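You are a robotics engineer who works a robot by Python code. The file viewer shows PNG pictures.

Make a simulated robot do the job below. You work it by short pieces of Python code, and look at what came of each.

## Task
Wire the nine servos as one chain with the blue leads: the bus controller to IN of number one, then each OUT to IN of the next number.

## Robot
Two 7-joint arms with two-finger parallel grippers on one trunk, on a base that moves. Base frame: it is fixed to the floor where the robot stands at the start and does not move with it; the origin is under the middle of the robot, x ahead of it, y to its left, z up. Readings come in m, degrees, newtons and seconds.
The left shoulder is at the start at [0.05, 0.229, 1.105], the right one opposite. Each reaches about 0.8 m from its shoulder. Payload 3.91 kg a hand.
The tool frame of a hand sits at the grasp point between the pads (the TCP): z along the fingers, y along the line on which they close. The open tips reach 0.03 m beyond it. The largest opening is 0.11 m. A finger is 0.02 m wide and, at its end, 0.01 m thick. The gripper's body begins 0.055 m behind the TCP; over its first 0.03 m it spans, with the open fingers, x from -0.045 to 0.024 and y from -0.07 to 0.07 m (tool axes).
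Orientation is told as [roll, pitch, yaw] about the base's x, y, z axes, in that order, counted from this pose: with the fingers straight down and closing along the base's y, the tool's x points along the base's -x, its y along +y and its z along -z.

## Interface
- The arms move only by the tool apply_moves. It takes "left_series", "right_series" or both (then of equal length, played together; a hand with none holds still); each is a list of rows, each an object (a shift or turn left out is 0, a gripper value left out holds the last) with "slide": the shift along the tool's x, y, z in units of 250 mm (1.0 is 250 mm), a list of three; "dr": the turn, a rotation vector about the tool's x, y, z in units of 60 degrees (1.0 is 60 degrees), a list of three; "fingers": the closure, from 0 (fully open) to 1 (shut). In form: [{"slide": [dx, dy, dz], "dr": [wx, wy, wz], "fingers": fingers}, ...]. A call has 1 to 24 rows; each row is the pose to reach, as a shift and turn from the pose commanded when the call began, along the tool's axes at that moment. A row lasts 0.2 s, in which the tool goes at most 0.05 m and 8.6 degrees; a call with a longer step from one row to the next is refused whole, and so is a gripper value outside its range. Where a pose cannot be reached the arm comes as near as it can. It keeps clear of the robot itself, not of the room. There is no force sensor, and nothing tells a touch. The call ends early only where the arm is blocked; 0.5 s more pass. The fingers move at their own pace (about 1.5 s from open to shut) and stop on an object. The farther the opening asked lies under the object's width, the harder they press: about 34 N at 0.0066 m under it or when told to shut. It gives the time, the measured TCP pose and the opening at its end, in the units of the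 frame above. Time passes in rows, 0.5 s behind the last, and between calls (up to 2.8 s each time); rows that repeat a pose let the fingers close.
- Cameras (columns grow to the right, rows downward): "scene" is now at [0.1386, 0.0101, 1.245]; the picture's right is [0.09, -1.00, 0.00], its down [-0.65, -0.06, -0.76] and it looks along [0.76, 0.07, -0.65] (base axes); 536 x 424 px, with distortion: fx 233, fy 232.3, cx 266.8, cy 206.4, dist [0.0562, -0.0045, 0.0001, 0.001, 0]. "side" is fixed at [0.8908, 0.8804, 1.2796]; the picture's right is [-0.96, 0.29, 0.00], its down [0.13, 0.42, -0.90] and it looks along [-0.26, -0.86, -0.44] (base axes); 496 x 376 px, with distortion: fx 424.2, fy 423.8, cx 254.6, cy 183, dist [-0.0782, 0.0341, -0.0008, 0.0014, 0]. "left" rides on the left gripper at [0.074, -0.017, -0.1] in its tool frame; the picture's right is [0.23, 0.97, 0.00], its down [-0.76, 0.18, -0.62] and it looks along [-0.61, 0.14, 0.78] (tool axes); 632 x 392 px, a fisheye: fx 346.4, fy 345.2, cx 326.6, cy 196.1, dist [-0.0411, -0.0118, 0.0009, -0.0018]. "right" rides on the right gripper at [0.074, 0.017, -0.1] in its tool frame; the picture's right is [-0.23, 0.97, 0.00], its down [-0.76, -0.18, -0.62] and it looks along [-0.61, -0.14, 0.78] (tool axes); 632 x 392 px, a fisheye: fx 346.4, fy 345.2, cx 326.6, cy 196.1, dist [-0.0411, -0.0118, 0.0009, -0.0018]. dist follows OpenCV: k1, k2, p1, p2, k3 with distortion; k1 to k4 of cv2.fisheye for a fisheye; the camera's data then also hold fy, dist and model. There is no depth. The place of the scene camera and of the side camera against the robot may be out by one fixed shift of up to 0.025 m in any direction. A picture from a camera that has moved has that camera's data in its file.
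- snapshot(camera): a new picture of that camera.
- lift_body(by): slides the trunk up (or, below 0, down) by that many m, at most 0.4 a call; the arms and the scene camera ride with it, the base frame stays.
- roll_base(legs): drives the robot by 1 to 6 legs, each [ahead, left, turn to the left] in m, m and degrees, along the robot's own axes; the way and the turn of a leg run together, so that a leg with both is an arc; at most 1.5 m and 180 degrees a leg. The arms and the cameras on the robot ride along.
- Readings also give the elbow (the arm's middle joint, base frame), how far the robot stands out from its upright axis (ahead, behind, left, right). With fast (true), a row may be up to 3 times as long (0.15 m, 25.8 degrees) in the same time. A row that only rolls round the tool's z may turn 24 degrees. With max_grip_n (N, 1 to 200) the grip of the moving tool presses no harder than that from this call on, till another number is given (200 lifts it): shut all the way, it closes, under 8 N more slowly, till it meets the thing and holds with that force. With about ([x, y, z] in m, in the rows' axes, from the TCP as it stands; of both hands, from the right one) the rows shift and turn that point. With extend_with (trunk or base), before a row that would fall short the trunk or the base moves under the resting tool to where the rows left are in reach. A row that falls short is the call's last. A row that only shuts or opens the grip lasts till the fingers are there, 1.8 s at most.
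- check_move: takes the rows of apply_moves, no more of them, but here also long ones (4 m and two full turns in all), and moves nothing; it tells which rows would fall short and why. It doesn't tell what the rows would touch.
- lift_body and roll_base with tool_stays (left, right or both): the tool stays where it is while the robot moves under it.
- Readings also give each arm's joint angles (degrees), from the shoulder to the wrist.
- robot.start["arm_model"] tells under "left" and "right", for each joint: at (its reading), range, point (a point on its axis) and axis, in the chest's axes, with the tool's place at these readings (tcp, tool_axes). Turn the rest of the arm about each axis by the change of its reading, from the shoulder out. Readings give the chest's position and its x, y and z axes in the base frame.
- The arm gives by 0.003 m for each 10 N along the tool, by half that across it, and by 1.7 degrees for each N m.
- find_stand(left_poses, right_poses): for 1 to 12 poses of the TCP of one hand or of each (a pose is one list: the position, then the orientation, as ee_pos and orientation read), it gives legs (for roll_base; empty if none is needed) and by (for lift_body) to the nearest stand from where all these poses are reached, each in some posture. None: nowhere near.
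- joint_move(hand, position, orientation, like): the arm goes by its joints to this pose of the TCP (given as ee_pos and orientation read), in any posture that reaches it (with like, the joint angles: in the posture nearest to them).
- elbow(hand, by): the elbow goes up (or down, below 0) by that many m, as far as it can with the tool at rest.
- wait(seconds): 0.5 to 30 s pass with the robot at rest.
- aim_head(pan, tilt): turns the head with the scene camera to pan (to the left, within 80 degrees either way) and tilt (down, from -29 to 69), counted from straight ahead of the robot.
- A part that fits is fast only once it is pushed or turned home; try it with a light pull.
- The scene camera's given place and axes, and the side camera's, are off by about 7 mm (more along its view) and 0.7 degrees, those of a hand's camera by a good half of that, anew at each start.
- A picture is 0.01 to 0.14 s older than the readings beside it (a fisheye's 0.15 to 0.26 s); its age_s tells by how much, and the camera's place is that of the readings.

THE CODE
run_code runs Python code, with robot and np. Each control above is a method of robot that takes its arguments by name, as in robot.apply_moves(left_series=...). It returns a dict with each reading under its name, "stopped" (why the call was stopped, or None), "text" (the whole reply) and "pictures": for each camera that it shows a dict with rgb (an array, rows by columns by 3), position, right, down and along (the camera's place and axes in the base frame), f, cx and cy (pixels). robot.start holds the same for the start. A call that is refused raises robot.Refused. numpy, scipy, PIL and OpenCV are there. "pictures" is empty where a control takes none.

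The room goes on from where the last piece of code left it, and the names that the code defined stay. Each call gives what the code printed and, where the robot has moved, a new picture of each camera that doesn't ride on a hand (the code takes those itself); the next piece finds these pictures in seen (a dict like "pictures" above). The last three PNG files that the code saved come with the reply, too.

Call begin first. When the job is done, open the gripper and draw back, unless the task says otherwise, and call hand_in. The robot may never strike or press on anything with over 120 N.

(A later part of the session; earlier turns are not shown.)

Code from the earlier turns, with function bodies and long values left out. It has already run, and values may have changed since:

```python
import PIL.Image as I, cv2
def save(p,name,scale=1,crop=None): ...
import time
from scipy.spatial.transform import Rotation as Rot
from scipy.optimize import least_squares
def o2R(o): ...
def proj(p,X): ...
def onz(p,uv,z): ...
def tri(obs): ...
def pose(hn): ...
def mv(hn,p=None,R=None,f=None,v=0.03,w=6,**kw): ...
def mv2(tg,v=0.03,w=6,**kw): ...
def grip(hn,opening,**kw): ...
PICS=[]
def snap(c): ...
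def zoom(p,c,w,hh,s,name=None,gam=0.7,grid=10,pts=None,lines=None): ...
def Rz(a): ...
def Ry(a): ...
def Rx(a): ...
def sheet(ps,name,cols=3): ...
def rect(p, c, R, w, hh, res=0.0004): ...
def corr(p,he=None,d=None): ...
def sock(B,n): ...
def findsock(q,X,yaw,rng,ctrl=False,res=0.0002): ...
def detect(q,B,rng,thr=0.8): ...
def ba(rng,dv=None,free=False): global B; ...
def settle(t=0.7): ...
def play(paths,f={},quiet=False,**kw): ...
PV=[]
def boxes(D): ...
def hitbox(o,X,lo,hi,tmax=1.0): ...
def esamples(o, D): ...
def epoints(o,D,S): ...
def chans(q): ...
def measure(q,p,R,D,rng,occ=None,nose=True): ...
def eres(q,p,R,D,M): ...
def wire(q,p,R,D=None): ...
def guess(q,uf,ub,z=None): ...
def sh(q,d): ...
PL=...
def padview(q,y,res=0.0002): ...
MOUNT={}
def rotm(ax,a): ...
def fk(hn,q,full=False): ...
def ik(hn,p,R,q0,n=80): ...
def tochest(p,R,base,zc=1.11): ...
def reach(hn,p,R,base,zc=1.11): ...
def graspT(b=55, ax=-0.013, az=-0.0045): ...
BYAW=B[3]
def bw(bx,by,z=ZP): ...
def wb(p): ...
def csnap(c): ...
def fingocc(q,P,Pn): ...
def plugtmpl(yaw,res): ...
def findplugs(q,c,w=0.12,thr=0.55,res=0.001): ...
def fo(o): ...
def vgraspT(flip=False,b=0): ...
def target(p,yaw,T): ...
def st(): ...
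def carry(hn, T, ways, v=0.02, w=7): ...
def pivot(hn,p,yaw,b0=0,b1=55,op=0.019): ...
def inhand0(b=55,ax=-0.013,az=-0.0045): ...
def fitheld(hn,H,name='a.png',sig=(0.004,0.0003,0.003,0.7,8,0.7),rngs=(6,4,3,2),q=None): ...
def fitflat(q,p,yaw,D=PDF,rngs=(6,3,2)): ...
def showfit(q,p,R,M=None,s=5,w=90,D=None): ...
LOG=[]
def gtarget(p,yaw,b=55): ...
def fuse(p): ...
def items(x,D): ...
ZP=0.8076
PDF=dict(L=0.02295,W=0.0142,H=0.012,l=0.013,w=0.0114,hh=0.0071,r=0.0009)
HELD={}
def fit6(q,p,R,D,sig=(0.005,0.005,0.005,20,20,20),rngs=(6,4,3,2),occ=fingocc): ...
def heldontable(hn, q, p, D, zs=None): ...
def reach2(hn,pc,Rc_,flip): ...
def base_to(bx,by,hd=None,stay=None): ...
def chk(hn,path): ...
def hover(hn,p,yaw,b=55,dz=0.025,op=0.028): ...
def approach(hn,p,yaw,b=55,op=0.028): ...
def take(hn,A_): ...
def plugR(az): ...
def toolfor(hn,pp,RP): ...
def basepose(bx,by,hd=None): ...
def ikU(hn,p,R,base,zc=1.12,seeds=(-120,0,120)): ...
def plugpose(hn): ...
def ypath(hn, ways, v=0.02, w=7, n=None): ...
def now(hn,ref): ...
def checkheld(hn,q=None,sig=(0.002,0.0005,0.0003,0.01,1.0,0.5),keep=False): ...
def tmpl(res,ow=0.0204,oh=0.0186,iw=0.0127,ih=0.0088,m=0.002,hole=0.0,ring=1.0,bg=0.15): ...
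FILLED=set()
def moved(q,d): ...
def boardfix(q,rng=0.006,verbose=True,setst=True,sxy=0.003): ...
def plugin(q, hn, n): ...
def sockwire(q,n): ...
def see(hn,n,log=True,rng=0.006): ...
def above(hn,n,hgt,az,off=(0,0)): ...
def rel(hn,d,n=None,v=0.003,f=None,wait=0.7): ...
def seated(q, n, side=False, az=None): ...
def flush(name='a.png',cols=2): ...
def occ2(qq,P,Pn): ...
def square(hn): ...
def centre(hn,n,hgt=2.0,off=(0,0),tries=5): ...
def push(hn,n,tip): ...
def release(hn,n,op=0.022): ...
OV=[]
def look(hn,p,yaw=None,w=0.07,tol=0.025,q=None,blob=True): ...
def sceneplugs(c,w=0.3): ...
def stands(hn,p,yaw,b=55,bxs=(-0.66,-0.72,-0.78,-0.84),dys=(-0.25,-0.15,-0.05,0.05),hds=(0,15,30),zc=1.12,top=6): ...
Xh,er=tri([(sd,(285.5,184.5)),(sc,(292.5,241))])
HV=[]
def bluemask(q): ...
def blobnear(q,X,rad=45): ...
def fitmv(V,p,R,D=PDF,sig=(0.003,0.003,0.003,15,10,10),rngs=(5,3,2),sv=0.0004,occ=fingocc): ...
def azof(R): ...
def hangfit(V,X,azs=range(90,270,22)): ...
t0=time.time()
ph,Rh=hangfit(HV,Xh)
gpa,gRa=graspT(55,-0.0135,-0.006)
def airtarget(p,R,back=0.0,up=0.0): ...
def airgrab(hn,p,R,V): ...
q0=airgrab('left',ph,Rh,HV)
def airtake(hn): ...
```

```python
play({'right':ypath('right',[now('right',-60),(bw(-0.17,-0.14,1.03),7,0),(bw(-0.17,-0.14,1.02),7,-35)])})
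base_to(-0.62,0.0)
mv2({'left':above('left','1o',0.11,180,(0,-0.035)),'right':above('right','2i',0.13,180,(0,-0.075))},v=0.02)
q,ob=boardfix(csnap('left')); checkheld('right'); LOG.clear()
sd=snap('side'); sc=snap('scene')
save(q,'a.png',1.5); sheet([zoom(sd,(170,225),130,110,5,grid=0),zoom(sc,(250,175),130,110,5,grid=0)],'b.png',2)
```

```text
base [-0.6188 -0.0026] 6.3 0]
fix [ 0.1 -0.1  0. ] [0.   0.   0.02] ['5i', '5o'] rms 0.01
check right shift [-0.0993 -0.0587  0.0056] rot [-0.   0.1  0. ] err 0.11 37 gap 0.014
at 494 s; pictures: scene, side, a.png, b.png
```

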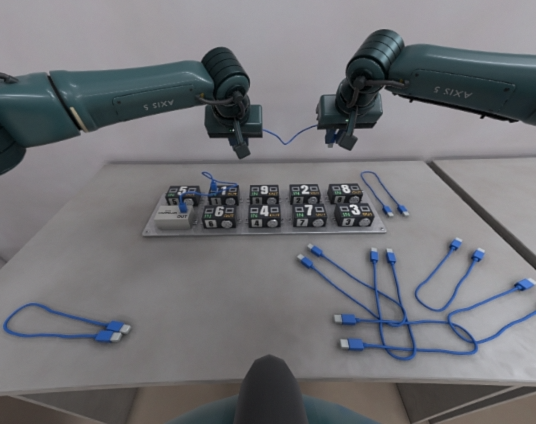

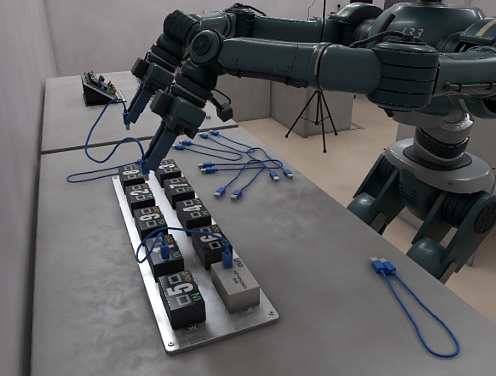

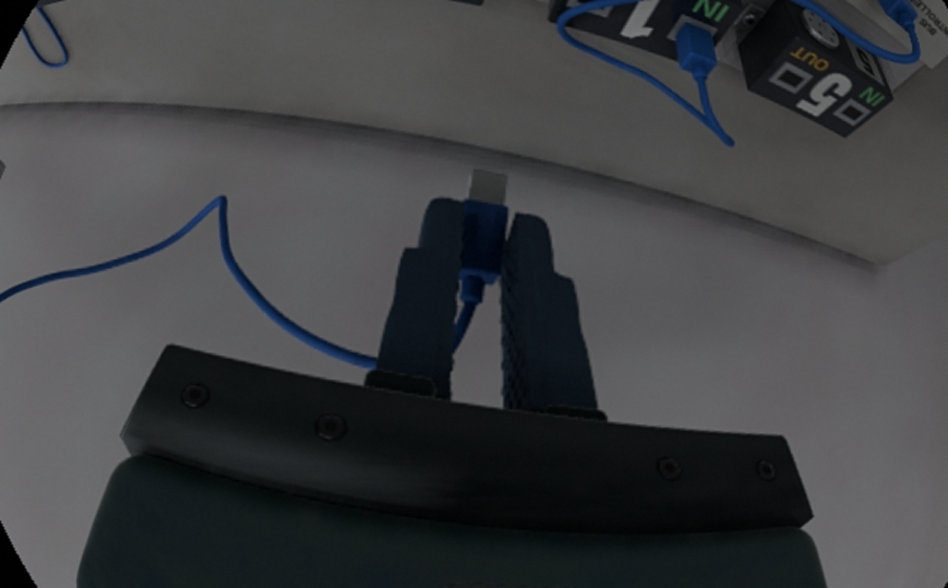

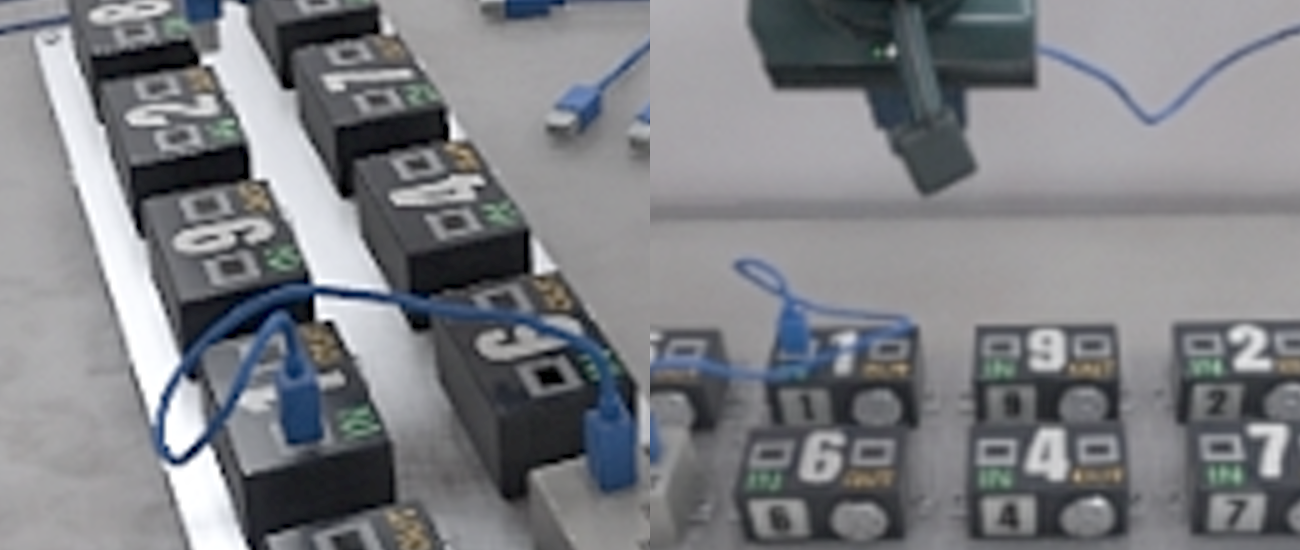

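```python
mv2({'left':above('left','1o',0.006,180,(0,-0.045)),'right':above('right','2i',0.07,180,(0,-0.065))},v=0.015)
boardfix(csnap('left')); mv('left',*above('left','1o',0.006,180),v=0.006)
q,tip,ob=see('left','1o'); tip=centre('left','1o'); see('left','1o'); flush(cols=1)
```

```text
fix [ 0.4 -0.2 -0.1] [-0.04  0.01 -0.04] ['6i', '5i', '5o', '1o', '9i', '9o', '2i', '2o'] rms 0.1
fix [ 0.7 -0.5 -0.3] [-0.06 -0.02 -0.05] ['6i', '9i', '9o', '2i'] rms 0.05
  tip [-0.17 -0.12  5.19] tilt [-0.23 -0.02] turn 0.34 gap 0.014
fix [-0.1 -0.3 -0.3] [-0.03 -0.02 -0.02] ['6i', '9i', '9o', '2i'] rms 0.03
  tip [-0.15 -0.1   5.15] tilt [-0.24 -0.04] turn 0.32 gap 0.014
fix [ 0.1  0.8 -0.2] [-0.02  0.03 -0.01] ['6i', '5o', '9i', '9o', '2i'] rms 0.13
  tip [-0.21 -0.3   2.67] tilt [-0.27 -0.01] turn 0.36 gap 0.014
fix [ 0.3  0.3 -0.4] [0.02 0.02 0.02] ['6i', '5o', '9i', '9o', '2i'] rms 0.13
  tip [-0.21 -0.3   2.66] tilt [-0.29 -0.01] turn 0.36 gap 0.014
at 500 s; pictures: scene, side, a.png
```

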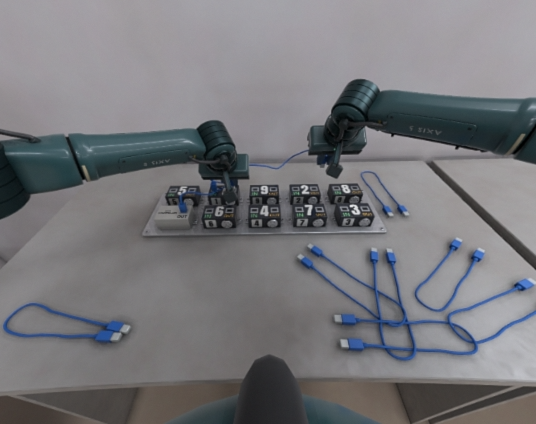

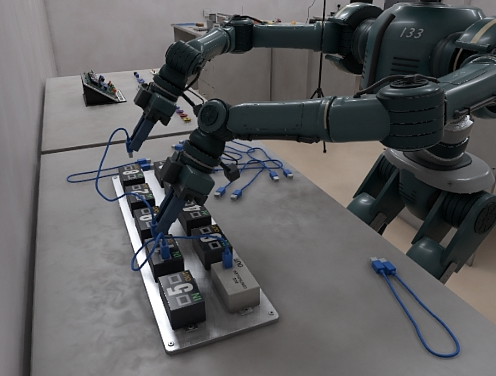

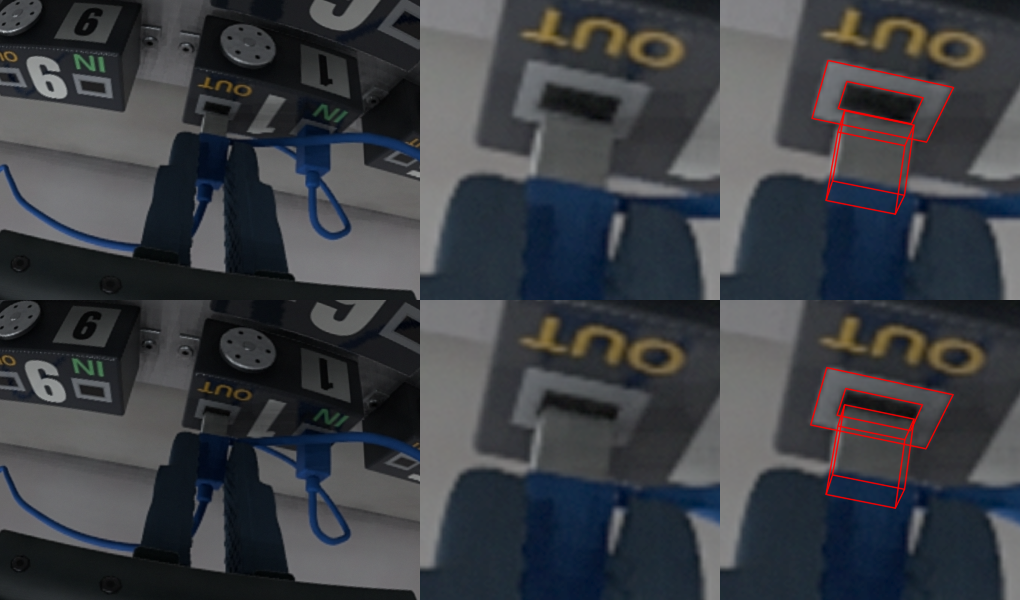

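```python
ok,c=push('left','1o',tip); flush(cols=1)
```

```text
cmd [-0.2 -0.3 -2.5] tip [ 0.48 -0.56  1.97] tilt [ 0.5 -0. ] 4
cmd [ 0.5 -0.6 -4. ] tip [ 0.72 -0.77  1.98] tilt [ 0.6 -0. ] 4
cmd [ 0.7 -0.8 -5.5] tip [ 1.19 -1.11  1.9 ] tilt [ 0.8 -0. ] 4
cmd [ 1.2 -1.1 -7. ] tip [ 1.49 -1.5   1.9 ] tilt [ 0.9 -0. ] 4
NOT ENTERED
cmd [ 1.2 -1.1  4. ] tip [ 1.44 -1.64  3.37] tilt [0. 0.] 4
at 509 s; pictures: scene, side
```

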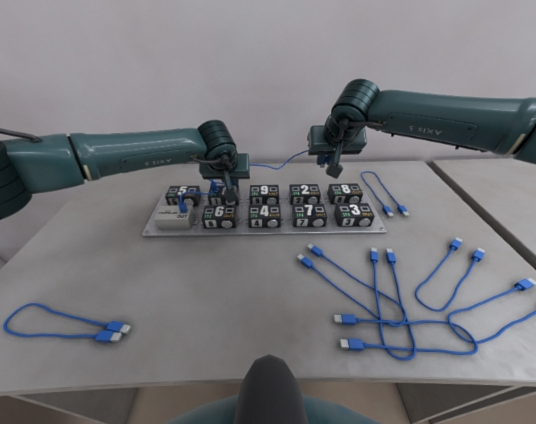

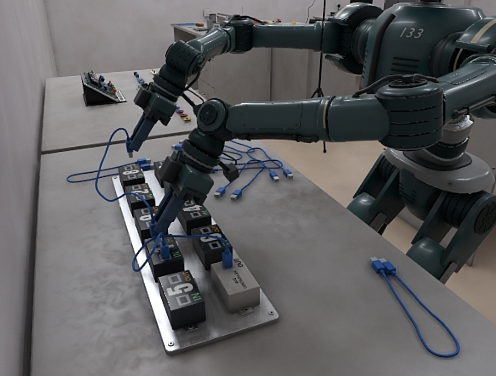

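```python
lp=[p for p in PICS if p['cam']=='left']; lc=[p for p in lp if p['id']>=q0['id'] and p['gap']<0.015]
hp,hR,D=HELD['left']; qq=csnap('left')
ims=[zoom(p,(325,155),70,120,6,grid=10,gam=0.5) for p in(q0,lc[0],lc[-2])]+[zoom(qq,(325,155),70,120,6,grid=10,gam=0.5,lines=wire(qq,qq['tp']+qq['tR']@hp,qq['tR']@hR,D))]
sheet(ims,'a.png',4); sd=snap('side'); zoom(sd,(162,232),60,60,12,'b.png',grid=0,gam=0.55);
```

```text
at 509 s; pictures: a.png, b.png
```

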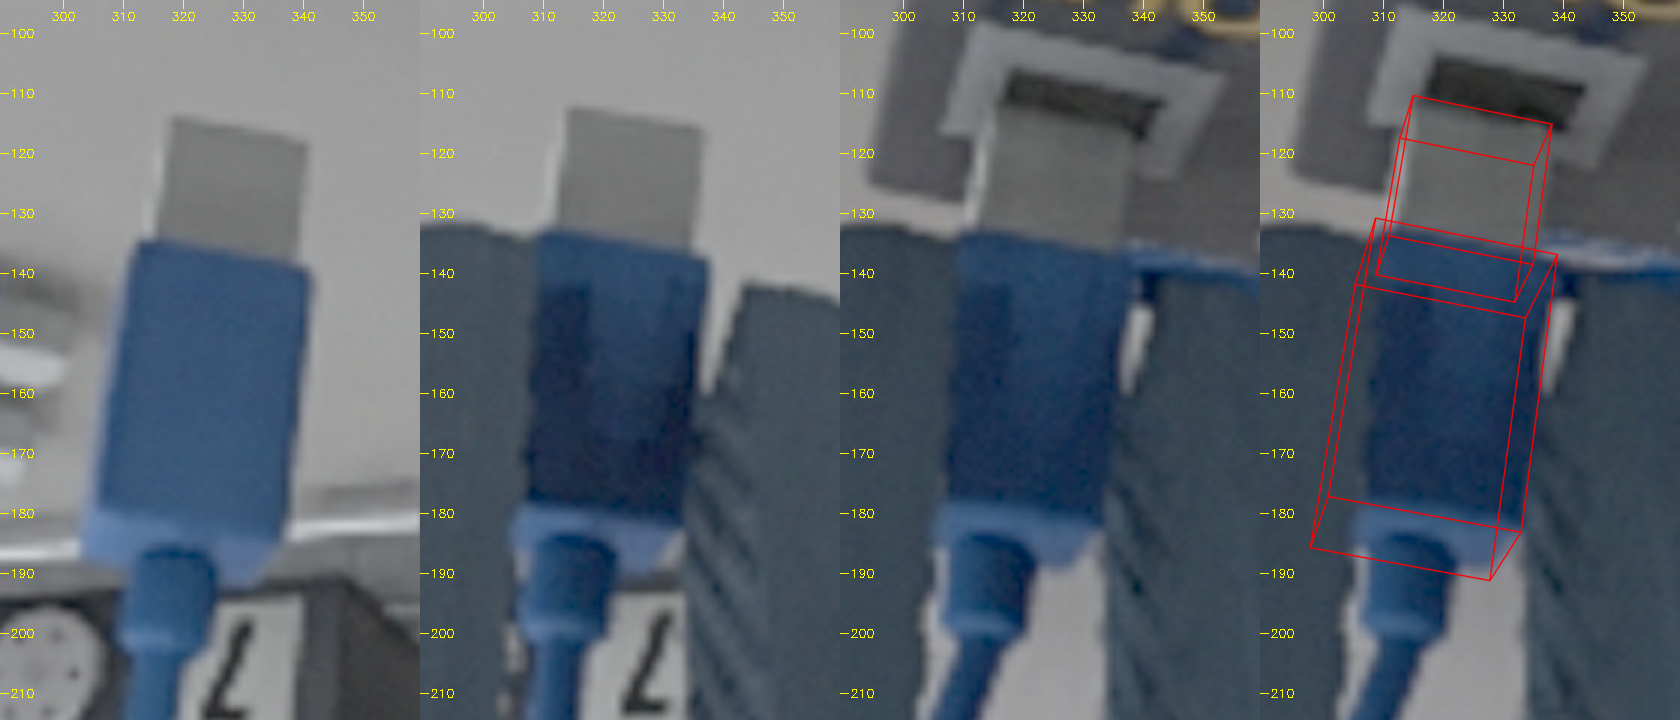

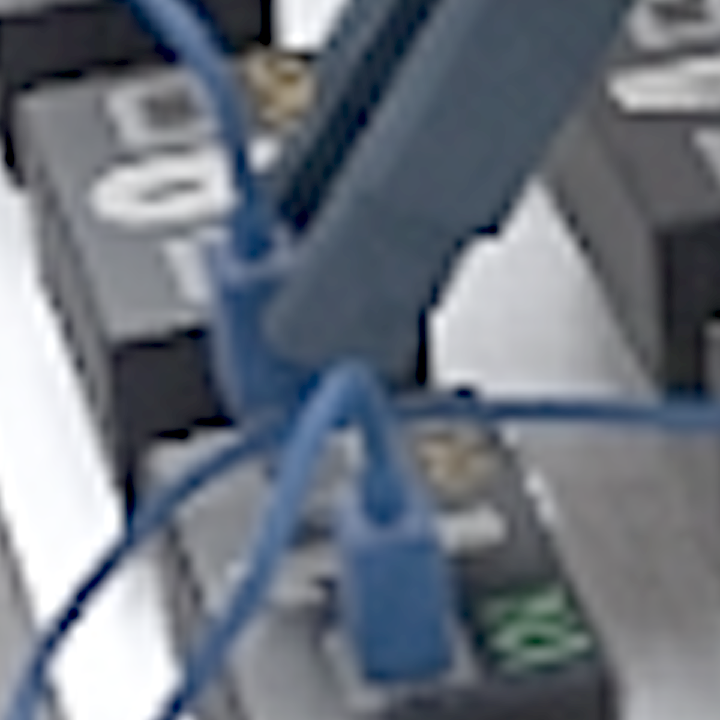

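```python
def depthfix(hn,zc):
    hp,hR,D=HELD[hn]; p,R=pose(hn); tipT=hp+hR[:,0]*D['l']; r=tipT-MOUNT[hn][0]; r/=np.linalg.norm(r); d=zc/1000/-(R@r)[2]
    HELD[hn]=(hp+r*d,hR,D); print('depth fix mm',round(d*1000,2)); return d
def push(hn,n,tip):
    c=tip.copy(); q=None
    def step(d):
        nonlocal c,tip,q
        rel(hn,np.array(d)/1000,v=0.001); c=c+d
        q,ob=boardfix(csnap(hn),0.003,verbose=False); tip,tilt,turn=plugin(q,hn,n); print(' cmd %.1f tip'%c[2],tip.round(1),'tilt %.1f'%tilt[0],len(ob))
    step([0,0,-2.5-c[2]]); z1=tip[2]
    for k in range(2):
        if tip[2]<-2.8 or tip[2]-c[2]>4.2: break
        step([*(np.clip(tip[:2]-c[:2],-0.6,0.6)),-1.7])
    if tip[2]>-2.8: zc=tip[2]; print('NOT ENTERED',round(zc,2)); step([0,0,zc+3-c[2]]); return False,zc
    lat=np.clip(tip[:2]-c[:2],-1.5,1.5)*0.7; step([*lat,-6])
    for k in range(10):
        z0=tip[2]; step([0,0,-3])
        if tip[2]<-10.8 and z0-tip[2]<0.6 and tip[2]-c[2]>6.5: break
        if tip[2]-c[2]>11: print('LAG LIMIT'); break
    zh=tip[2]; step([0,0,zh+0.8-c[2]]); ok=zh<-10.8 and tip[2]-zh<0.6; rel(hn,[0,0,-0.003],v=0.001)
    see(hn,n,rng=0.003); print('HOME' if ok else 'NOT HOME',round(zh,2)); return ok,None
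def centre(hn,n,hgt=2.5,off=(0,0),tries=5):
    for k in range(tries):
        q,ob=boardfix(csnap(hn),0.003,verbose=False); tip,tilt,turn=plugin(q,hn,n); e=np.array([off[0],off[1],hgt])-tip
        if np.hypot(*e[:2])<0.45 and abs(e[2])<0.9: break
        if k<tries-1: rel(hn,np.r_[e[:2]*(0.7 if np.hypot(*e[:2])<1.5 else 0.9),e[2]]/1000,v=0.002)
    print('centred',tip.round(2),tilt.round(1),round(turn,1),ob); return tip
depthfix('left',1.95); tip=centre('left','1o'); see('left','1o'); ok,zc=push('left','1o',tip); flush(cols=1)
```

```text
depth fix mm 3.81
centred [-0.1  -0.54  2.13] [-0.  0.] 0.3 ['6i', '9i', '9o', '2i']
fix [ 0.1 -0.3 -0.2] [-0.04 -0.   -0.04] ['6i', '9i', '9o', '2i'] rms 0.03
  tip [-0.08 -0.53  2.1 ] tilt [0. 0.] turn 0.29 gap 0.014
 cmd -2.5 tip [-0.4 -0.4 -1.9] tilt 0.0 5
 cmd -4.2 tip [-0.3 -0.3 -3. ] tilt 0.1 4
 cmd -10.2 tip [-0.3 -0.2 -6.5] tilt 0.3 4
 cmd -13.2 tip [-0.3 -0.2 -7.3] tilt 0.5 5
 cmd -16.2 tip [-0.3 -0.3 -8.1] tilt 0.7 5
 cmd -19.2 tip [ -0.4  -0.6 -12.2] tilt 0.6 4
 cmd -22.2 tip [ -0.3  -0.6 -12.7] tilt 0.9 5
 cmd -11.9 tip [ -0.4  -0.6 -12.7] tilt -0.1 4
fix [ 0.1  0.3 -0.1] [-0.02 -0.02 -0.07] ['6i', '9i', '9o', '2i'] rms 0.03
  tip [ -0.43  -0.58 -12.73] tilt [ 0.13 -0.12] turn 0.21 gap 0.014
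HOME -12.72
at 531 s; pictures: scene, side, a.png
```

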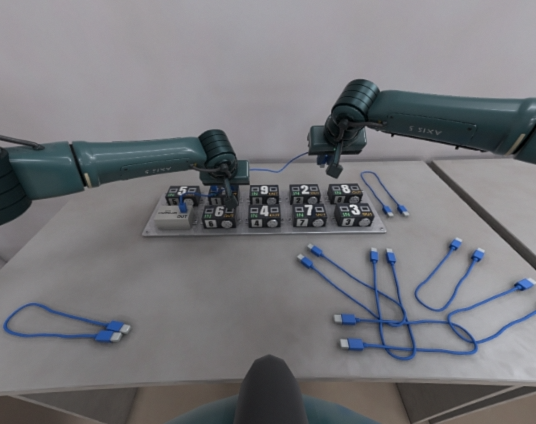

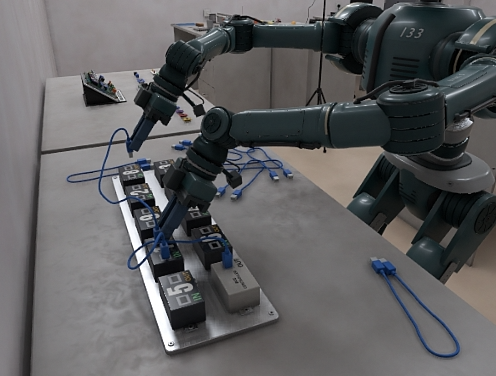

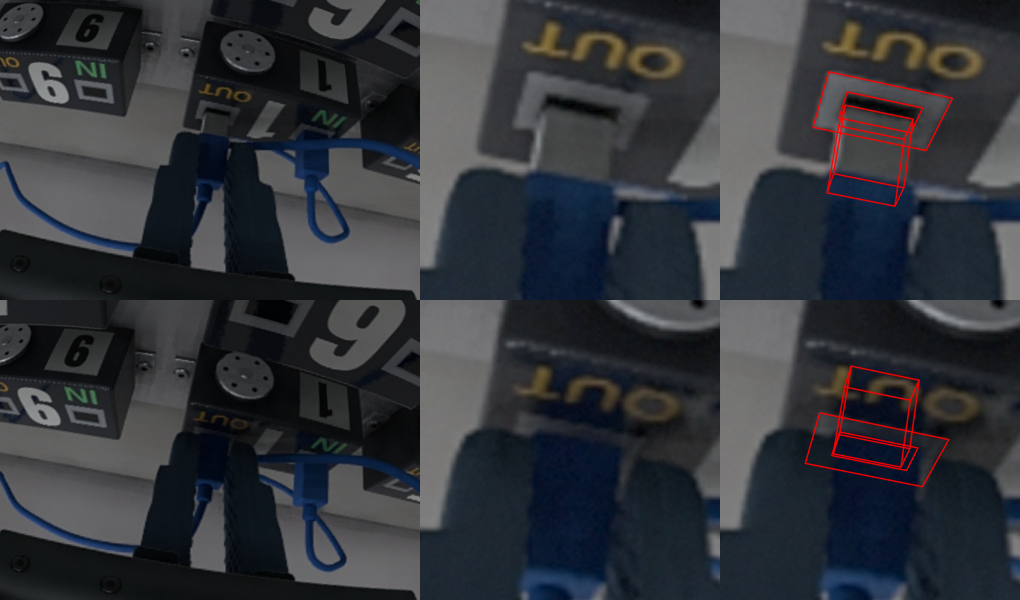

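```python
def release(hn,n,op=0.021):
    grip(hn,op); settle(0.5); p,R=pose(hn); mv(hn,p-R[:,2]*0.035+R[:,0]*0.004,R,v=0.008); FILLED.add(n); HELD.pop(hn)
    q,ob=boardfix(csnap(hn),verbose=False); seated(q,n); p,R=pose(hn); mv(hn,p-R[:,2]*0.04+[0,0,0.04],R,v=0.015)
def line(hn,n,az=180,via=None,hgt=0.007):
    if via is not None: mv(hn,*above(hn,n,hgt,az,via),v=0.012); boardfix(csnap(hn),verbose=False)
    mv(hn,*above(hn,n,hgt,az),v=0.008); boardfix(csnap(hn),verbose=False); mv(hn,*above(hn,n,0.005,az),v=0.003,w=2); see(hn,n)
def insert(hn,n):
    for k in range(3):
        tip=centre(hn,n); ok,zc=push(hn,n,tip)
        if ok or zc is None: return ok
        if abs(zc)<0.5 or abs(zc)>2.9: see(hn,n); return False
        depthfix(hn,zc)
    return False
release('left','1o')
mv('left',bw(-0.15,0.22,1.02),o2R([0,-20,20]))
mv('right',*above('right','2i',0.05,180),v=0.015); line('right','2i'); flush()
```

```text
seat 1o [-0.1  -0.64  0.52] err 0.23 64
fix [ 0.3 -0.2  0.1] [-0.02 -0.   -0.02] ['9i', '9o', '2o', '8i', '8o'] rms 0.02
  tip [ 0.1  -0.48  4.39] tilt [ 0.08 -0.47] turn 0.08 gap 0.014
at 545 s; pictures: scene, side
```

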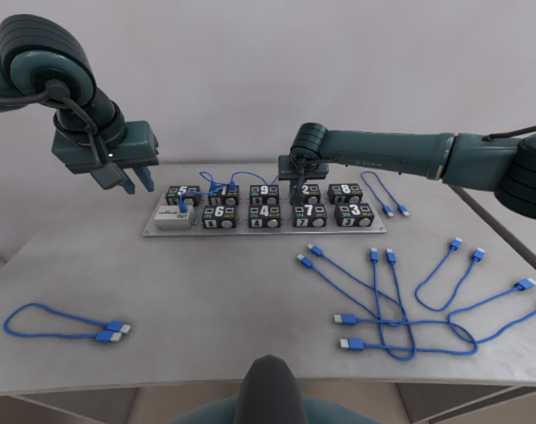

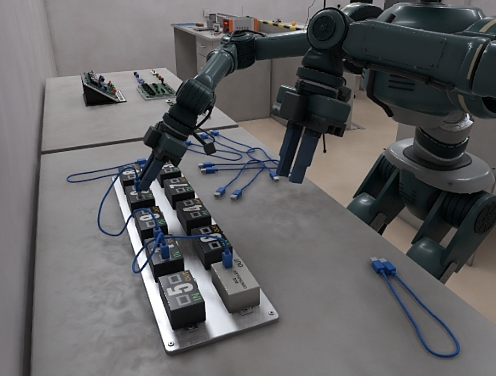

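View /workdir/runs/start0/a.png

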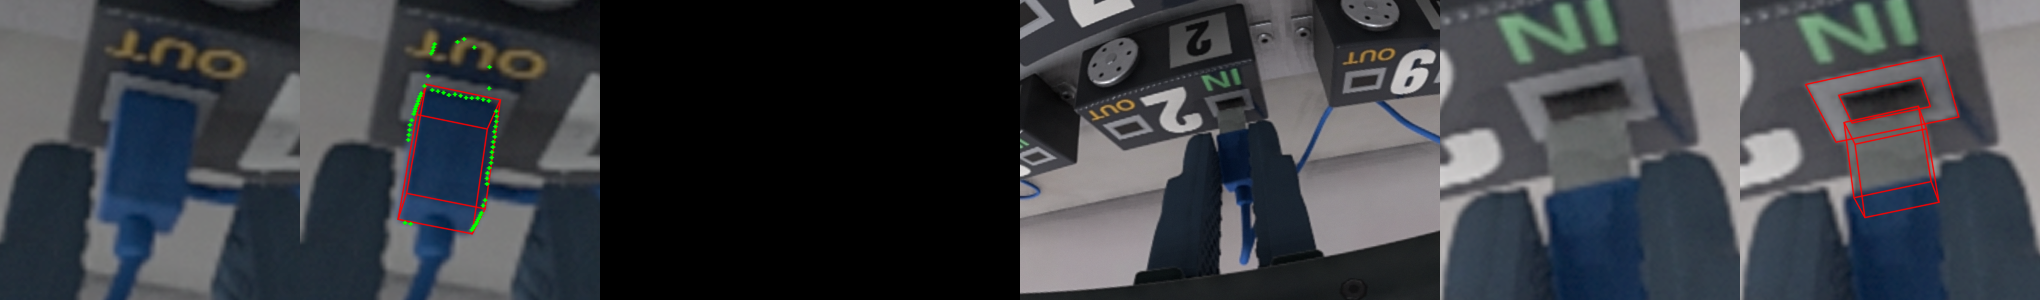

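```python
def flush(name='a.png',cols=2):
    if LOG:
        W=max(x.shape[1] for x in LOG); Hh=max(x.shape[0] for x in LOG); cols=max(1,min(cols,len(LOG),1900//W))
        sheet([np.pad(x,((0,Hh-x.shape[0]),(0,W-x.shape[1]),(0,0))) for x in LOG],name,cols); LOG.clear()
ok=insert('right','2i')
if ok: LOG.clear(); release('right','2i'); mv('right',bw(-0.15,-0.2,1.02),o2R([0,-10,-10]))
flush()
```

```text
centred [ 0.11 -0.34  2.32] [ 0.1 -0.5] 0.1 ['9i', '9o', '2o', '8i', '8o']
 cmd -2.5 tip [-0.4  0.7 -0.1] tilt 0.1 6
 cmd -4.2 tip [-0.8  1.  -0.5] tilt 0.3 6
 cmd -5.9 tip [-1.5  0.6 -1.1] tilt 0.4 6
NOT ENTERED -1.06
 cmd 1.9 tip [-1.7  2.3  2.4] tilt 0.3 6
depth fix mm -2.09
centred [0.08 0.19 2.39] [ 0.4 -0.1] -0.0 ['7o', '9i', '9o', '2o', '8i', '8o']
 cmd -2.5 tip [0.3 0.2 1.8] tilt 0.8 6
NOT ENTERED 1.78
 cmd 4.8 tip [0.5 0.5 5.2] tilt 0.3 5
depth fix mm 3.51
centred [0.41 0.19 2.3 ] [ 0.3 -0.1] -0.0 ['7o', '9i', '9o', '2o', '8i', '8o']
 cmd -2.5 tip [-0.4 -0.4 -1.7] tilt 0.3 6
 cmd -4.2 tip [-0.4 -0.4 -1.8] tilt 0.5 6
 cmd -5.9 tip [-0.4 -0.3 -4. ] tilt 0.6 6
 cmd -11.9 tip [-0.4 -0.2 -7.3] tilt 0.8 6
 cmd -14.9 tip [-0.4 -0.3 -8.3] tilt 1.0 6
 cmd -17.9 tip [ -0.4  -0.2 -11.8] tilt 1.1 6
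 cmd -20.9 tip [ -0.4  -0.2 -12.8] tilt 1.2 6
 cmd -23.9 tip [ -0.3  -0.2 -12.9] tilt 1.4 6
 cmd -12.1 tip [ -0.5  -0.2 -12.9] tilt 0.4 6
fix [ 0.4 -0.5 -0.4] [ 0.01 -0.    0.07] ['7o', '9i', '9o', '2o', '8i', '8o'] rms 0.07
  tip [ -0.43  -0.22 -12.85] tilt [0.45 0.08] turn 0.06 gap 0.014
HOME -12.87
seat 2i [-0.23 -0.15  0.48] err 0.3 62
at 589 s; pictures: scene, side, a.png
```

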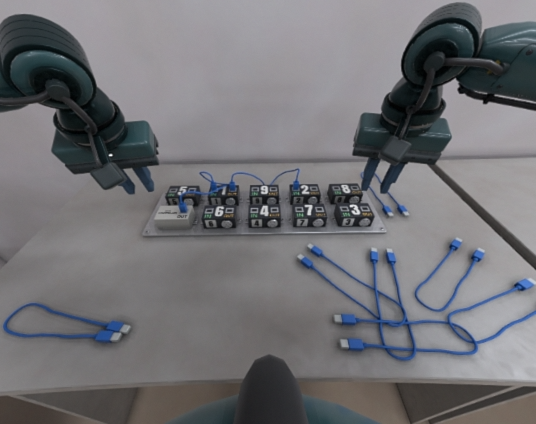

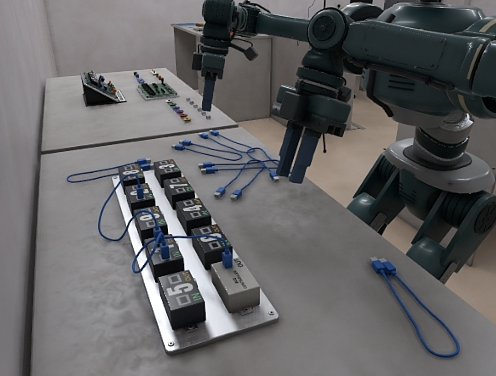

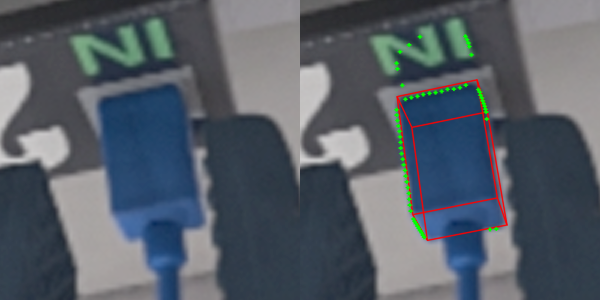

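```python
def rob(r): return np.sign(r)*np.sqrt(2*(np.sqrt(1+r*r)-1))
def eres2(q,p,R,D,M,b):
    if not M: return np.zeros(0)
    kind=np.array([0 if m[0][0]==0 else (1 if m[3]<1 else 2) for m in M]); w=np.array([m[3] for m in M])
    return eres(q,p,R,D,M)+w*np.array([b[0],b[1],-b[0]])[kind]
def fitmv(V,p,R,D=PDF,sig=(0.003,0.003,0.003,15,10,10),rngs=(5,3,2),sv=0.0004,occ=fingocc,sb=0.5):
    sg=np.r_[sig[:3],np.radians(sig[3:])]; P=lambda x:(p+R@x[:3],R@cv2.Rodrigues(x[3:6].copy())[0]); n=len(V); x=np.zeros(6+5*n)
    for rng in rngs:
        MM=[measure(sh(q,x[6+3*i:9+3*i]),*P(x),D,rng,occ) for i,q in enumerate(V)]
        if sum(map(len,MM))<10: return (*P(x),0,MM,V)
        f=lambda x:np.concatenate([eres2(sh(q,x[6+3*i:9+3*i]),*P(x),D,MM[i],x[6+3*n+2*i:8+3*n+2*i])/0.4 for i,q in enumerate(V)])
        s=least_squares(lambda x:np.r_[rob(f(x))*0.5,x[:6]/sg,x[6:6+3*n]/sv,x[6+3*n:]/sb],x,x_scale=[1e-3]*3+[0.05]*3+[1e-3]*(3*n)+[1]*(2*n),max_nfev=6); x=s.x
    fitmv.x=x
    return (*P(x),float(np.exp(-(f(x)*0.4/0.5)**2).sum()),MM,[sh(q,x[6+3*i:9+3*i]) for i,q in enumerate(V)])
V3=HV+[fuse(PICS[q0['id']-1]),q0]
for V in(V3,V3[1:],V3[:2]):
    p,R,s,MM,VV=fitmv(V,ph,Rh); print(p,R[:,0],azof(R),s,fitmv.x[6:6+3*len(V)]*1000,fitmv.x[6+3*len(V):].round(2))
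    print('  in hand',q0['tR'].T@(p-q0['tp'])*1000)
print('true about',(hp+0.0034*np.array([-0.47,0.1,0.88]))*1000)
# table height from the first five close views
for j in range(2):
    p,R,s,MM,VV=fitmv(PV,np.r_[PL[j,:2],0.807],Rz(PL[j,2]),sig=(0.003,0.003,0.003,0.5,0.5,3),sv=0.0006); print(p,fitmv.x[21:].round(2))
```

```text
[0.5833 0.1163 0.855 ] [-0.0159  0.025  -0.9996] 148.4563454136092 311.0522320639739 [ 0.1569 -0.1419  0.4248 -0.0968  0.2785 -0.1118  0.1439  0.1803  0.0246 -0.2427 -0.3162 -0.324 ] [ 0.35 -0.02  0.21  0.06  0.43 -0.05  0.42 -0.12]
  in hand [ 1.8495  0.9543 40.6958]
[0.5834 0.1163 0.8552] [-0.0134  0.0238 -0.9996] 148.49606271759666 231.66142234708593 [-0.0351  0.2338  0.0223  0.1851  0.1349  0.1693 -0.1901 -0.367  -0.1807] [ 0.21  0.07  0.44 -0.03  0.43 -0.1 ]
  in hand [ 1.6867  0.9432 40.6148]
[0.5834 0.1162 0.8548] [-0.0132  0.0224 -0.9997] 148.47465367461416 152.19185297470267 [ 0.0913 -0.1603  0.2874 -0.1324  0.1631 -0.2697] [0.35 0.   0.22 0.12]
  in hand [ 1.836   0.917  40.9789]
true about [ 1.6231 -0.387  41.7573]
[0.6222 0.2934 0.8083] [ 0.18  0.32  0.11  0.44 -0.02 -0.04  0.09  0.11  0.3   0.2 ]
[0.5808 0.2969 0.8084] [ 0.08 -0.02  0.    0.04  0.05  0.11 -0.25  0.22  0.21  0.33]
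at 589 s; pictures: none, as the robot has not moved
```

```python
def take(hn,A_):
    p,yaw,D,zs=A_; grip(hn,0.0); settle(); q=csnap(hn); heldontable(hn,q,p,D,zs+[q['tp'][2]]); square(hn)
    hp,hR,D=HELD[hn]; r=hp-MOUNT[hn][0]; HELD[hn]=(hp+r/np.linalg.norm(r)*0.0013,hR,D)
def gtarget(p,yaw,b=55): return target(np.r_[p[:2],ZP-0.0005],yaw,graspT(b) if b else vgraspT())
def push(hn,n,tip):
    c=tip.copy(); q=None; out=[]
    def step(d):
        nonlocal c,tip,q
        rel(hn,np.array(d)/1000,v=0.001); c=c+d
        q,ob=boardfix(csnap(hn),0.003,verbose=False); tip,tilt,turn=plugin(q,hn,n); out.append('%.1f>(%.1f %.1f %.1f)'%(c[2],*tip))
    step([0,0,-2.2-c[2]])
    for k in range(5):
        if tip[2]<-3 or tip[2]-c[2]>5.5: break
        z0=tip[2]; step([*(np.clip((tip[:2]-c[:2])*1.2,-0.9,0.9)),-1.2])
        if tip[2]>0.2 and z0-tip[2]<0.2: break
    if tip[2]>-3: zc=tip[2]; print(*out); print('NOT ENTERED',round(zc,2)); t_=tip.copy(); step([0,0,zc+3-c[2]]); return False,t_
    lat=np.clip(tip[:2]-c[:2],-1.5,1.5)*0.7; step([*lat,-6])
    for k in range(10):
        z0=tip[2]; step([0,0,-3])
        if tip[2]<-10.8 and z0-tip[2]<0.6 and tip[2]-c[2]>6.5: break
        if tip[2]-c[2]>11: print('LAG LIMIT'); break
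    zh=tip[2]; step([0,0,zh+0.8-c[2]]); ok=zh<-10.8 and tip[2]-zh<0.6; rel(hn,[0,0,-0.003],v=0.001); print(*out)
    print('HOME' if ok else 'NOT HOME',round(zh,2))
    if not ok: see(hn,n,rng=0.003)
    return ok,None
def insert(hn,n):
    for k in range(3):
        tip=centre(hn,n); ok,t_=push(hn,n,tip)
        if ok or t_ is None: return ok
        if t_[2]>0.3 and t_[2]<3.2: depthfix(hn,t_[2])
        else: see(hn,n); return False
    return False
for q in OV[1:]: print([(wb(f[0]).round(3),f[1],round(f[2],2)) for f in findplugs(q,bw(-0.15,-0.42),0.4,1.0)])
mv2({'left':(bw(-0.2,0.2,1.03),o2R([0,10,90])),'right':(bw(-0.25,-0.28,1.03),o2R([0,-10,0]))})
base_to(-0.72,-0.40); st()
```

```text
[(array([-0.155, -0.289]), -6.0, 1.18), (array([-0.152, -0.251]), -6.0, 1.14)]
[(array([-0.154, -0.485]), -42.0, 1.24), (array([-0.228, -0.526]), -66.0, 1.24), (array([-0.268, -0.538]), -66.0, 1.2), (array([-0.121, -0.454]), -36.0, 1.13), (array([-0.018, -0.337]), -180.0, 1.09), (array([-0.017, -0.384]), -168.0, 1.06)]
base [-0.7123 -0.4072] 7.4 0]
left [ 0.5649 -0.0912  1.0309] [ 0.2  9.9 90.5] gap 0.0207 q [98.4, 54.8, -83.6, 109.6, -74.3, 93.3, -39.9] elbz 1.1584
right [ 0.5775 -0.574   1.0312] [  0.  -10.    0.5] gap 0.0207 q [101.8, 69.8, -83.7, 127.6, -85.0, 97.1, -115.3] elbz 1.1547
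t 597.8 base [0.1791, -0.3483, 7.4] chest z 1.1261
at 598 s; pictures: scene, side
```

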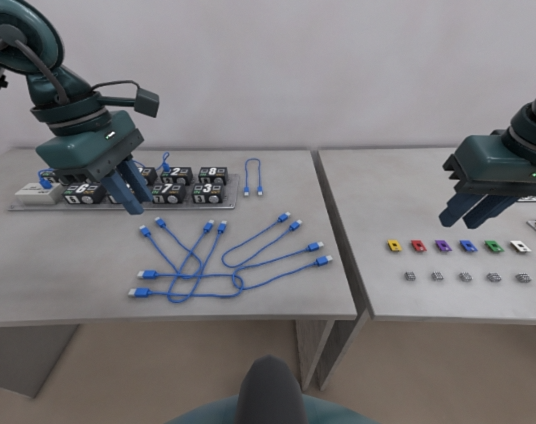

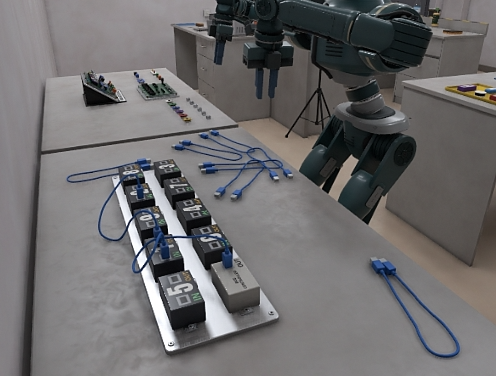

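```python
def pick(hn,p,yaw,b=55):
    tp,tR=gtarget(p,yaw,30); r=mv(hn,tp+[0,0,0.08],tR,f=fo(0.028))
    p1,y1,D,e=look(hn,p,yaw,tol=0.03); LOG.pop()
    if e>1: print('not found'); return False
    A_=approach(hn,p1,y1,b)
    if A_ is None: return False
    LOG[:]=LOG[-1:]; take(hn,A_); return True
pick('left',bw(-0.154,-0.485),-42); flush(); st()
```

```text
plug [ 0.7432 -0.3583] -40.9 flat err 0.15 sc [89. 63.] moved [0.5 0.8]
plug [ 0.7426 -0.3587] -40.7 flat err 0.23 sc [76. 30.] moved [-0.6 -0.4]
plug [ 0.7424 -0.3575] -40.7 flat err 0.19 sc [81. 34.] moved [-0.2  1.2]
  off [0.1847 1.0487 0.3844] 0.4
held left [ 1.4048  0.4002 37.1005] a 34.89 dy 0.48 err 0.19 37 gap 0.0138
left [ 0.7181 -0.3378  0.8277] [  0.5  55.1 139.9] gap 0.0138 q [63.3, 21.7, -89.6, 88.6, -149.2, 31.8, 43.0] elbz 0.997
right [ 0.5774 -0.574   1.0312] [  0.  -10.    0.5] gap 0.0207 q [101.7, 69.8, -83.8, 127.7, -85.2, 96.9, -115.2] elbz 1.1543
t 607.2 base [0.1791, -0.3483, 7.4] chest z 1.1282
at 607 s; pictures: scene, side, a.png
```

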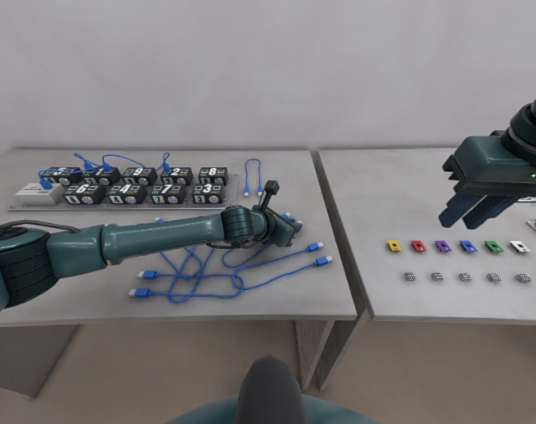

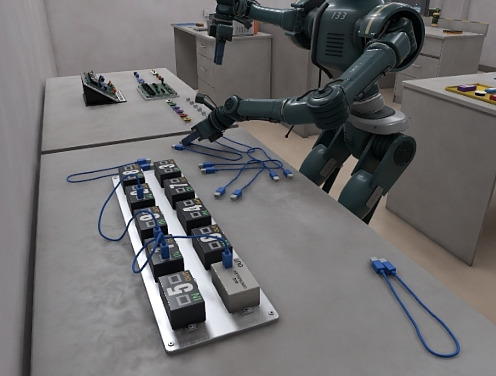

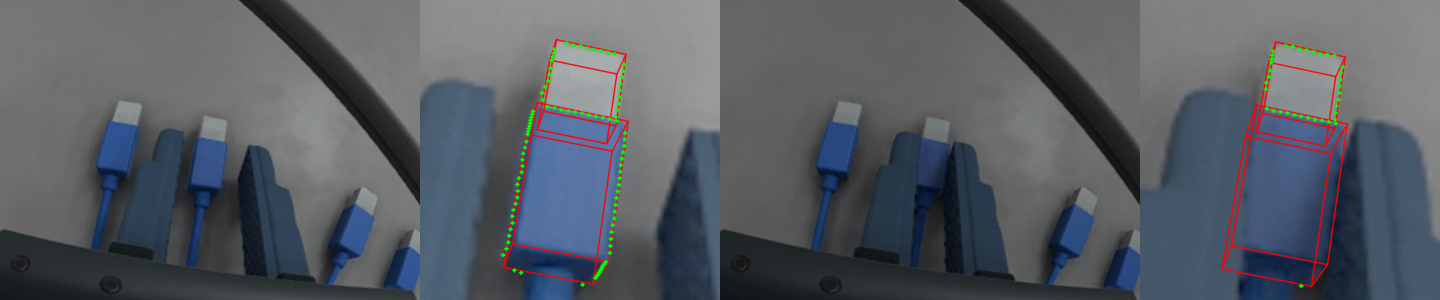

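```python
def hang(hn,spot,yaw=None,ztop=1.29):
    # lift the held plug so the other hangs over spot
    sg=1 if hn=='left' else -1; yaw=(BYAW+sg*90) if yaw is None else yaw; pn,yn,bn=now(hn,yaw)
    top=np.r_[spot[:2],ztop]+Rz(yaw+180)[:,0]*0.065
    m1=pn+[0,0,0.06]; m2=np.r_[top[:2],1.12]
    r=play({hn:ypath(hn,[(pn,yn,bn),(m1,yn,min(bn,50)),(m2,yaw,55)],v=0.015,w=5)})
    r=play({hn:ypath(hn,[(m2,yaw,55),(top,yaw,70)],v=0.008,w=4)}); settle(2); return np.r_[spot[:2],ztop-0.403]
def hangviews(hn,X,azs=None):
    sg=1 if hn=='left' else -1; azs=azs or (187,187-sg*40); V=[]
    mv(hn,*airtarget(X+[0,0,0.03],plugR(azs[0]),0.10),f=fo(0.06))
    for az in azs:
        mv(hn,*airtarget(X+[0,0,-0.01],plugR(az),0.055,0.005)); V.append(csnap(hn))
    return V
def hangfit(V,X,azs=range(90,270,22)):
    ob=[(q,blobnear(q,X)) for q in V]; X,er=tri([o for o in ob if o[1] is not None]); print('centre',X,er)
    F=[fitmv(V,X+[0,0,-0.0115],plugR(az)) for az in azs]; F.sort(key=lambda f:-f[2])
    print([(round(azof(f[1])%180),round(f[2])) for f in F]); p,R,s,MM,VV=F[0]
    print('p',p,'axis',R[:,0],'az',round(azof(R),1))
    for q,M in zip(VV,MM): LOG.append(np.hstack([zoom(q,proj(q,p-R[:,0]*0.004)[0],90,90,3,grid=0),showfit(q,p,R,M,s=3,w=90,D=PDF)]))
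    return p,R
Xh=hang('left',bw(-0.18,-0.42)); sc=snap('scene'); u=blobnear(sc,Xh,20); print(u,proj(sc,Xh),onz(sc,u,Xh[2]),Xh); st()
```

```text
SHORT left 0.0038 0.6
[274.1915 204.6596] [[274.1995 213.6324]] [[ 0.7411 -0.2944  0.887 ]] [ 0.7091 -0.2977  0.887 ]
left [ 0.7107 -0.3285  1.3004] [-0.4 70.3 96. ] gap 0.0138 q [100.1, 14.7, -57.9, 59.5, -53.5, 70.0, -39.2] elbz 1.1991
right [ 0.5775 -0.574   1.0312] [  0.  -10.    0.5] gap 0.0207 q [101.2, 70.0, -84.1, 128.0, -85.8, 96.4, -115.2] elbz 1.1577
t 620.3 base [0.1791, -0.3483, 7.4] chest z 1.1338
at 620 s; pictures: scene, side
```

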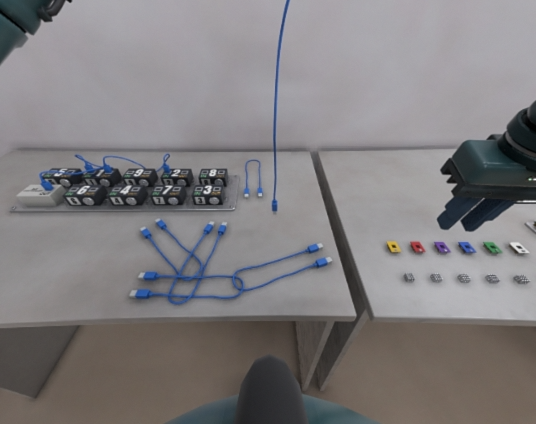

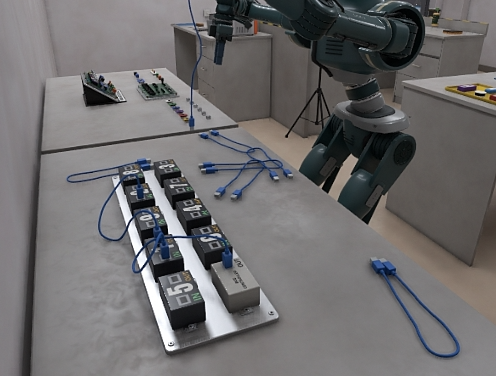

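```python
sd=snap('side'); Xh,er=tri([(sd,(191.5,121.5)),(sc,u)]); print(Xh,er)
HV=hangviews('right',Xh+[-0.004,0,-0.007]); ph,Rh=hangfit(HV,Xh+[-0.004,0,-0.007]); flush(); st()
```

```text
[ 0.7247 -0.2962  0.9031] [array([0.3, 0.3]), array([ 0.2, -0.4])]
SHORT right 0.0031 0.2
centre [ 0.721  -0.2983  0.8907] [array([0.4, 1.3]), array([-0. , -1.4])]
[(91, 157), (92, 155), (90, 155), (91, 153), (1, 115), (3, 99), (1, 97), (11, 80), (146, 40)]
p [ 0.7216 -0.2991  0.8778] axis [ 0.04   -0.0423 -0.9983] az -89.1
left [ 0.7106 -0.3285  1.3004] [-0.4 70.3 96. ] gap 0.0138 q [100.4, 14.6, -57.8, 59.1, -53.5, 70.1, -39.2] elbz 1.1958
right [ 0.671  -0.3511  0.9224] [ -0.3 -35.2  47.1] gap 0.0595 q [92.0, 39.3, -102.5, 112.1, -116.8, 51.1, -136.5] elbz 1.1355
t 628.3 base [0.1791, -0.3483, 7.4] chest z 1.1303
at 628 s; pictures: scene, side, a.png
```

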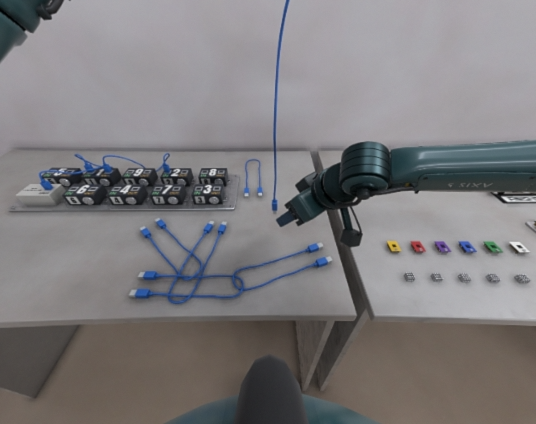

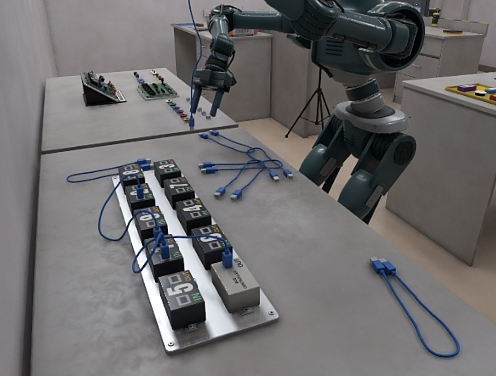

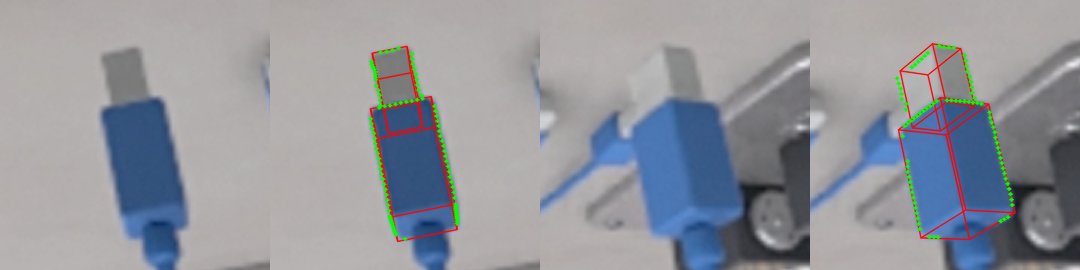

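```python
def turntop(hn,X,dyaw):
    p,R=pose(hn); n=int(np.ceil(abs(dyaw)/2.5)); c=np.r_[X[:2],0]
    r=play({hn:[(c+Rz(dyaw*(i+1)/n)@(p-c),Rz(dyaw*(i+1)/n)@R) for i in range(n)]}); settle(2.5); return r['ok']
turntop('left',ph,-45)
Xh=ph+[0,0,0.0115]; HV=hangviews('right',Xh,(185,225)); ph,Rh=hangfit(HV,Xh); flush(); st()
```

```text
right_elbow: [0.5231, -0.7158, 1.134]
left joints allow a turn about the tool's z of: [100.0, -240.0]
trunk travel left (down, up): [-0.353, 0.15]
robot x, y, heading: [0.1791, -0.3483, 7.4]
stands out: [0.661, 0.295, 0.295, 0.474]
chest position: [0.1741, -0.3482, 1.133]
chest axes: [[0.9922, 0.1246, -0.0002], [-0.1246, 0.9922, -0.0003], [0.0002, 0.0003, 1.0]]
head pan, tilt: [0.1, 42.0]
SHORT left 0.0089 19.1
centre [ 0.7217 -0.2976  0.8899] [array([-0.2, -0.8]), array([0. , 0.8])]
[(93, 160), (91, 158), (89, 155), (88, 154), (1, 123), (1, 122), (1, 102), (7, 87), (146, 37)]
p [ 0.7226 -0.2981  0.8773] axis [ 0.0406 -0.0365 -0.9985] az 92.7
left [ 0.6991 -0.3186  1.3015] [-1.1 70.1 69.3] gap 0.0138 q [111.8, -8.6, -58.9, 3.5, -40.1, 110.3, -72.2] elbz 1.2548
right [ 0.6692 -0.3529  0.9168] [ -0.2 -35.1  45.6] gap 0.0595 q [92.9, 38.8, -105.1, 112.4, -118.8, 50.2, -132.6] elbz 1.1392
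t 640.8 base [0.1791, -0.3483, 7.4] chest z 1.1337
at 641 s; pictures: scene, side, a.png
```

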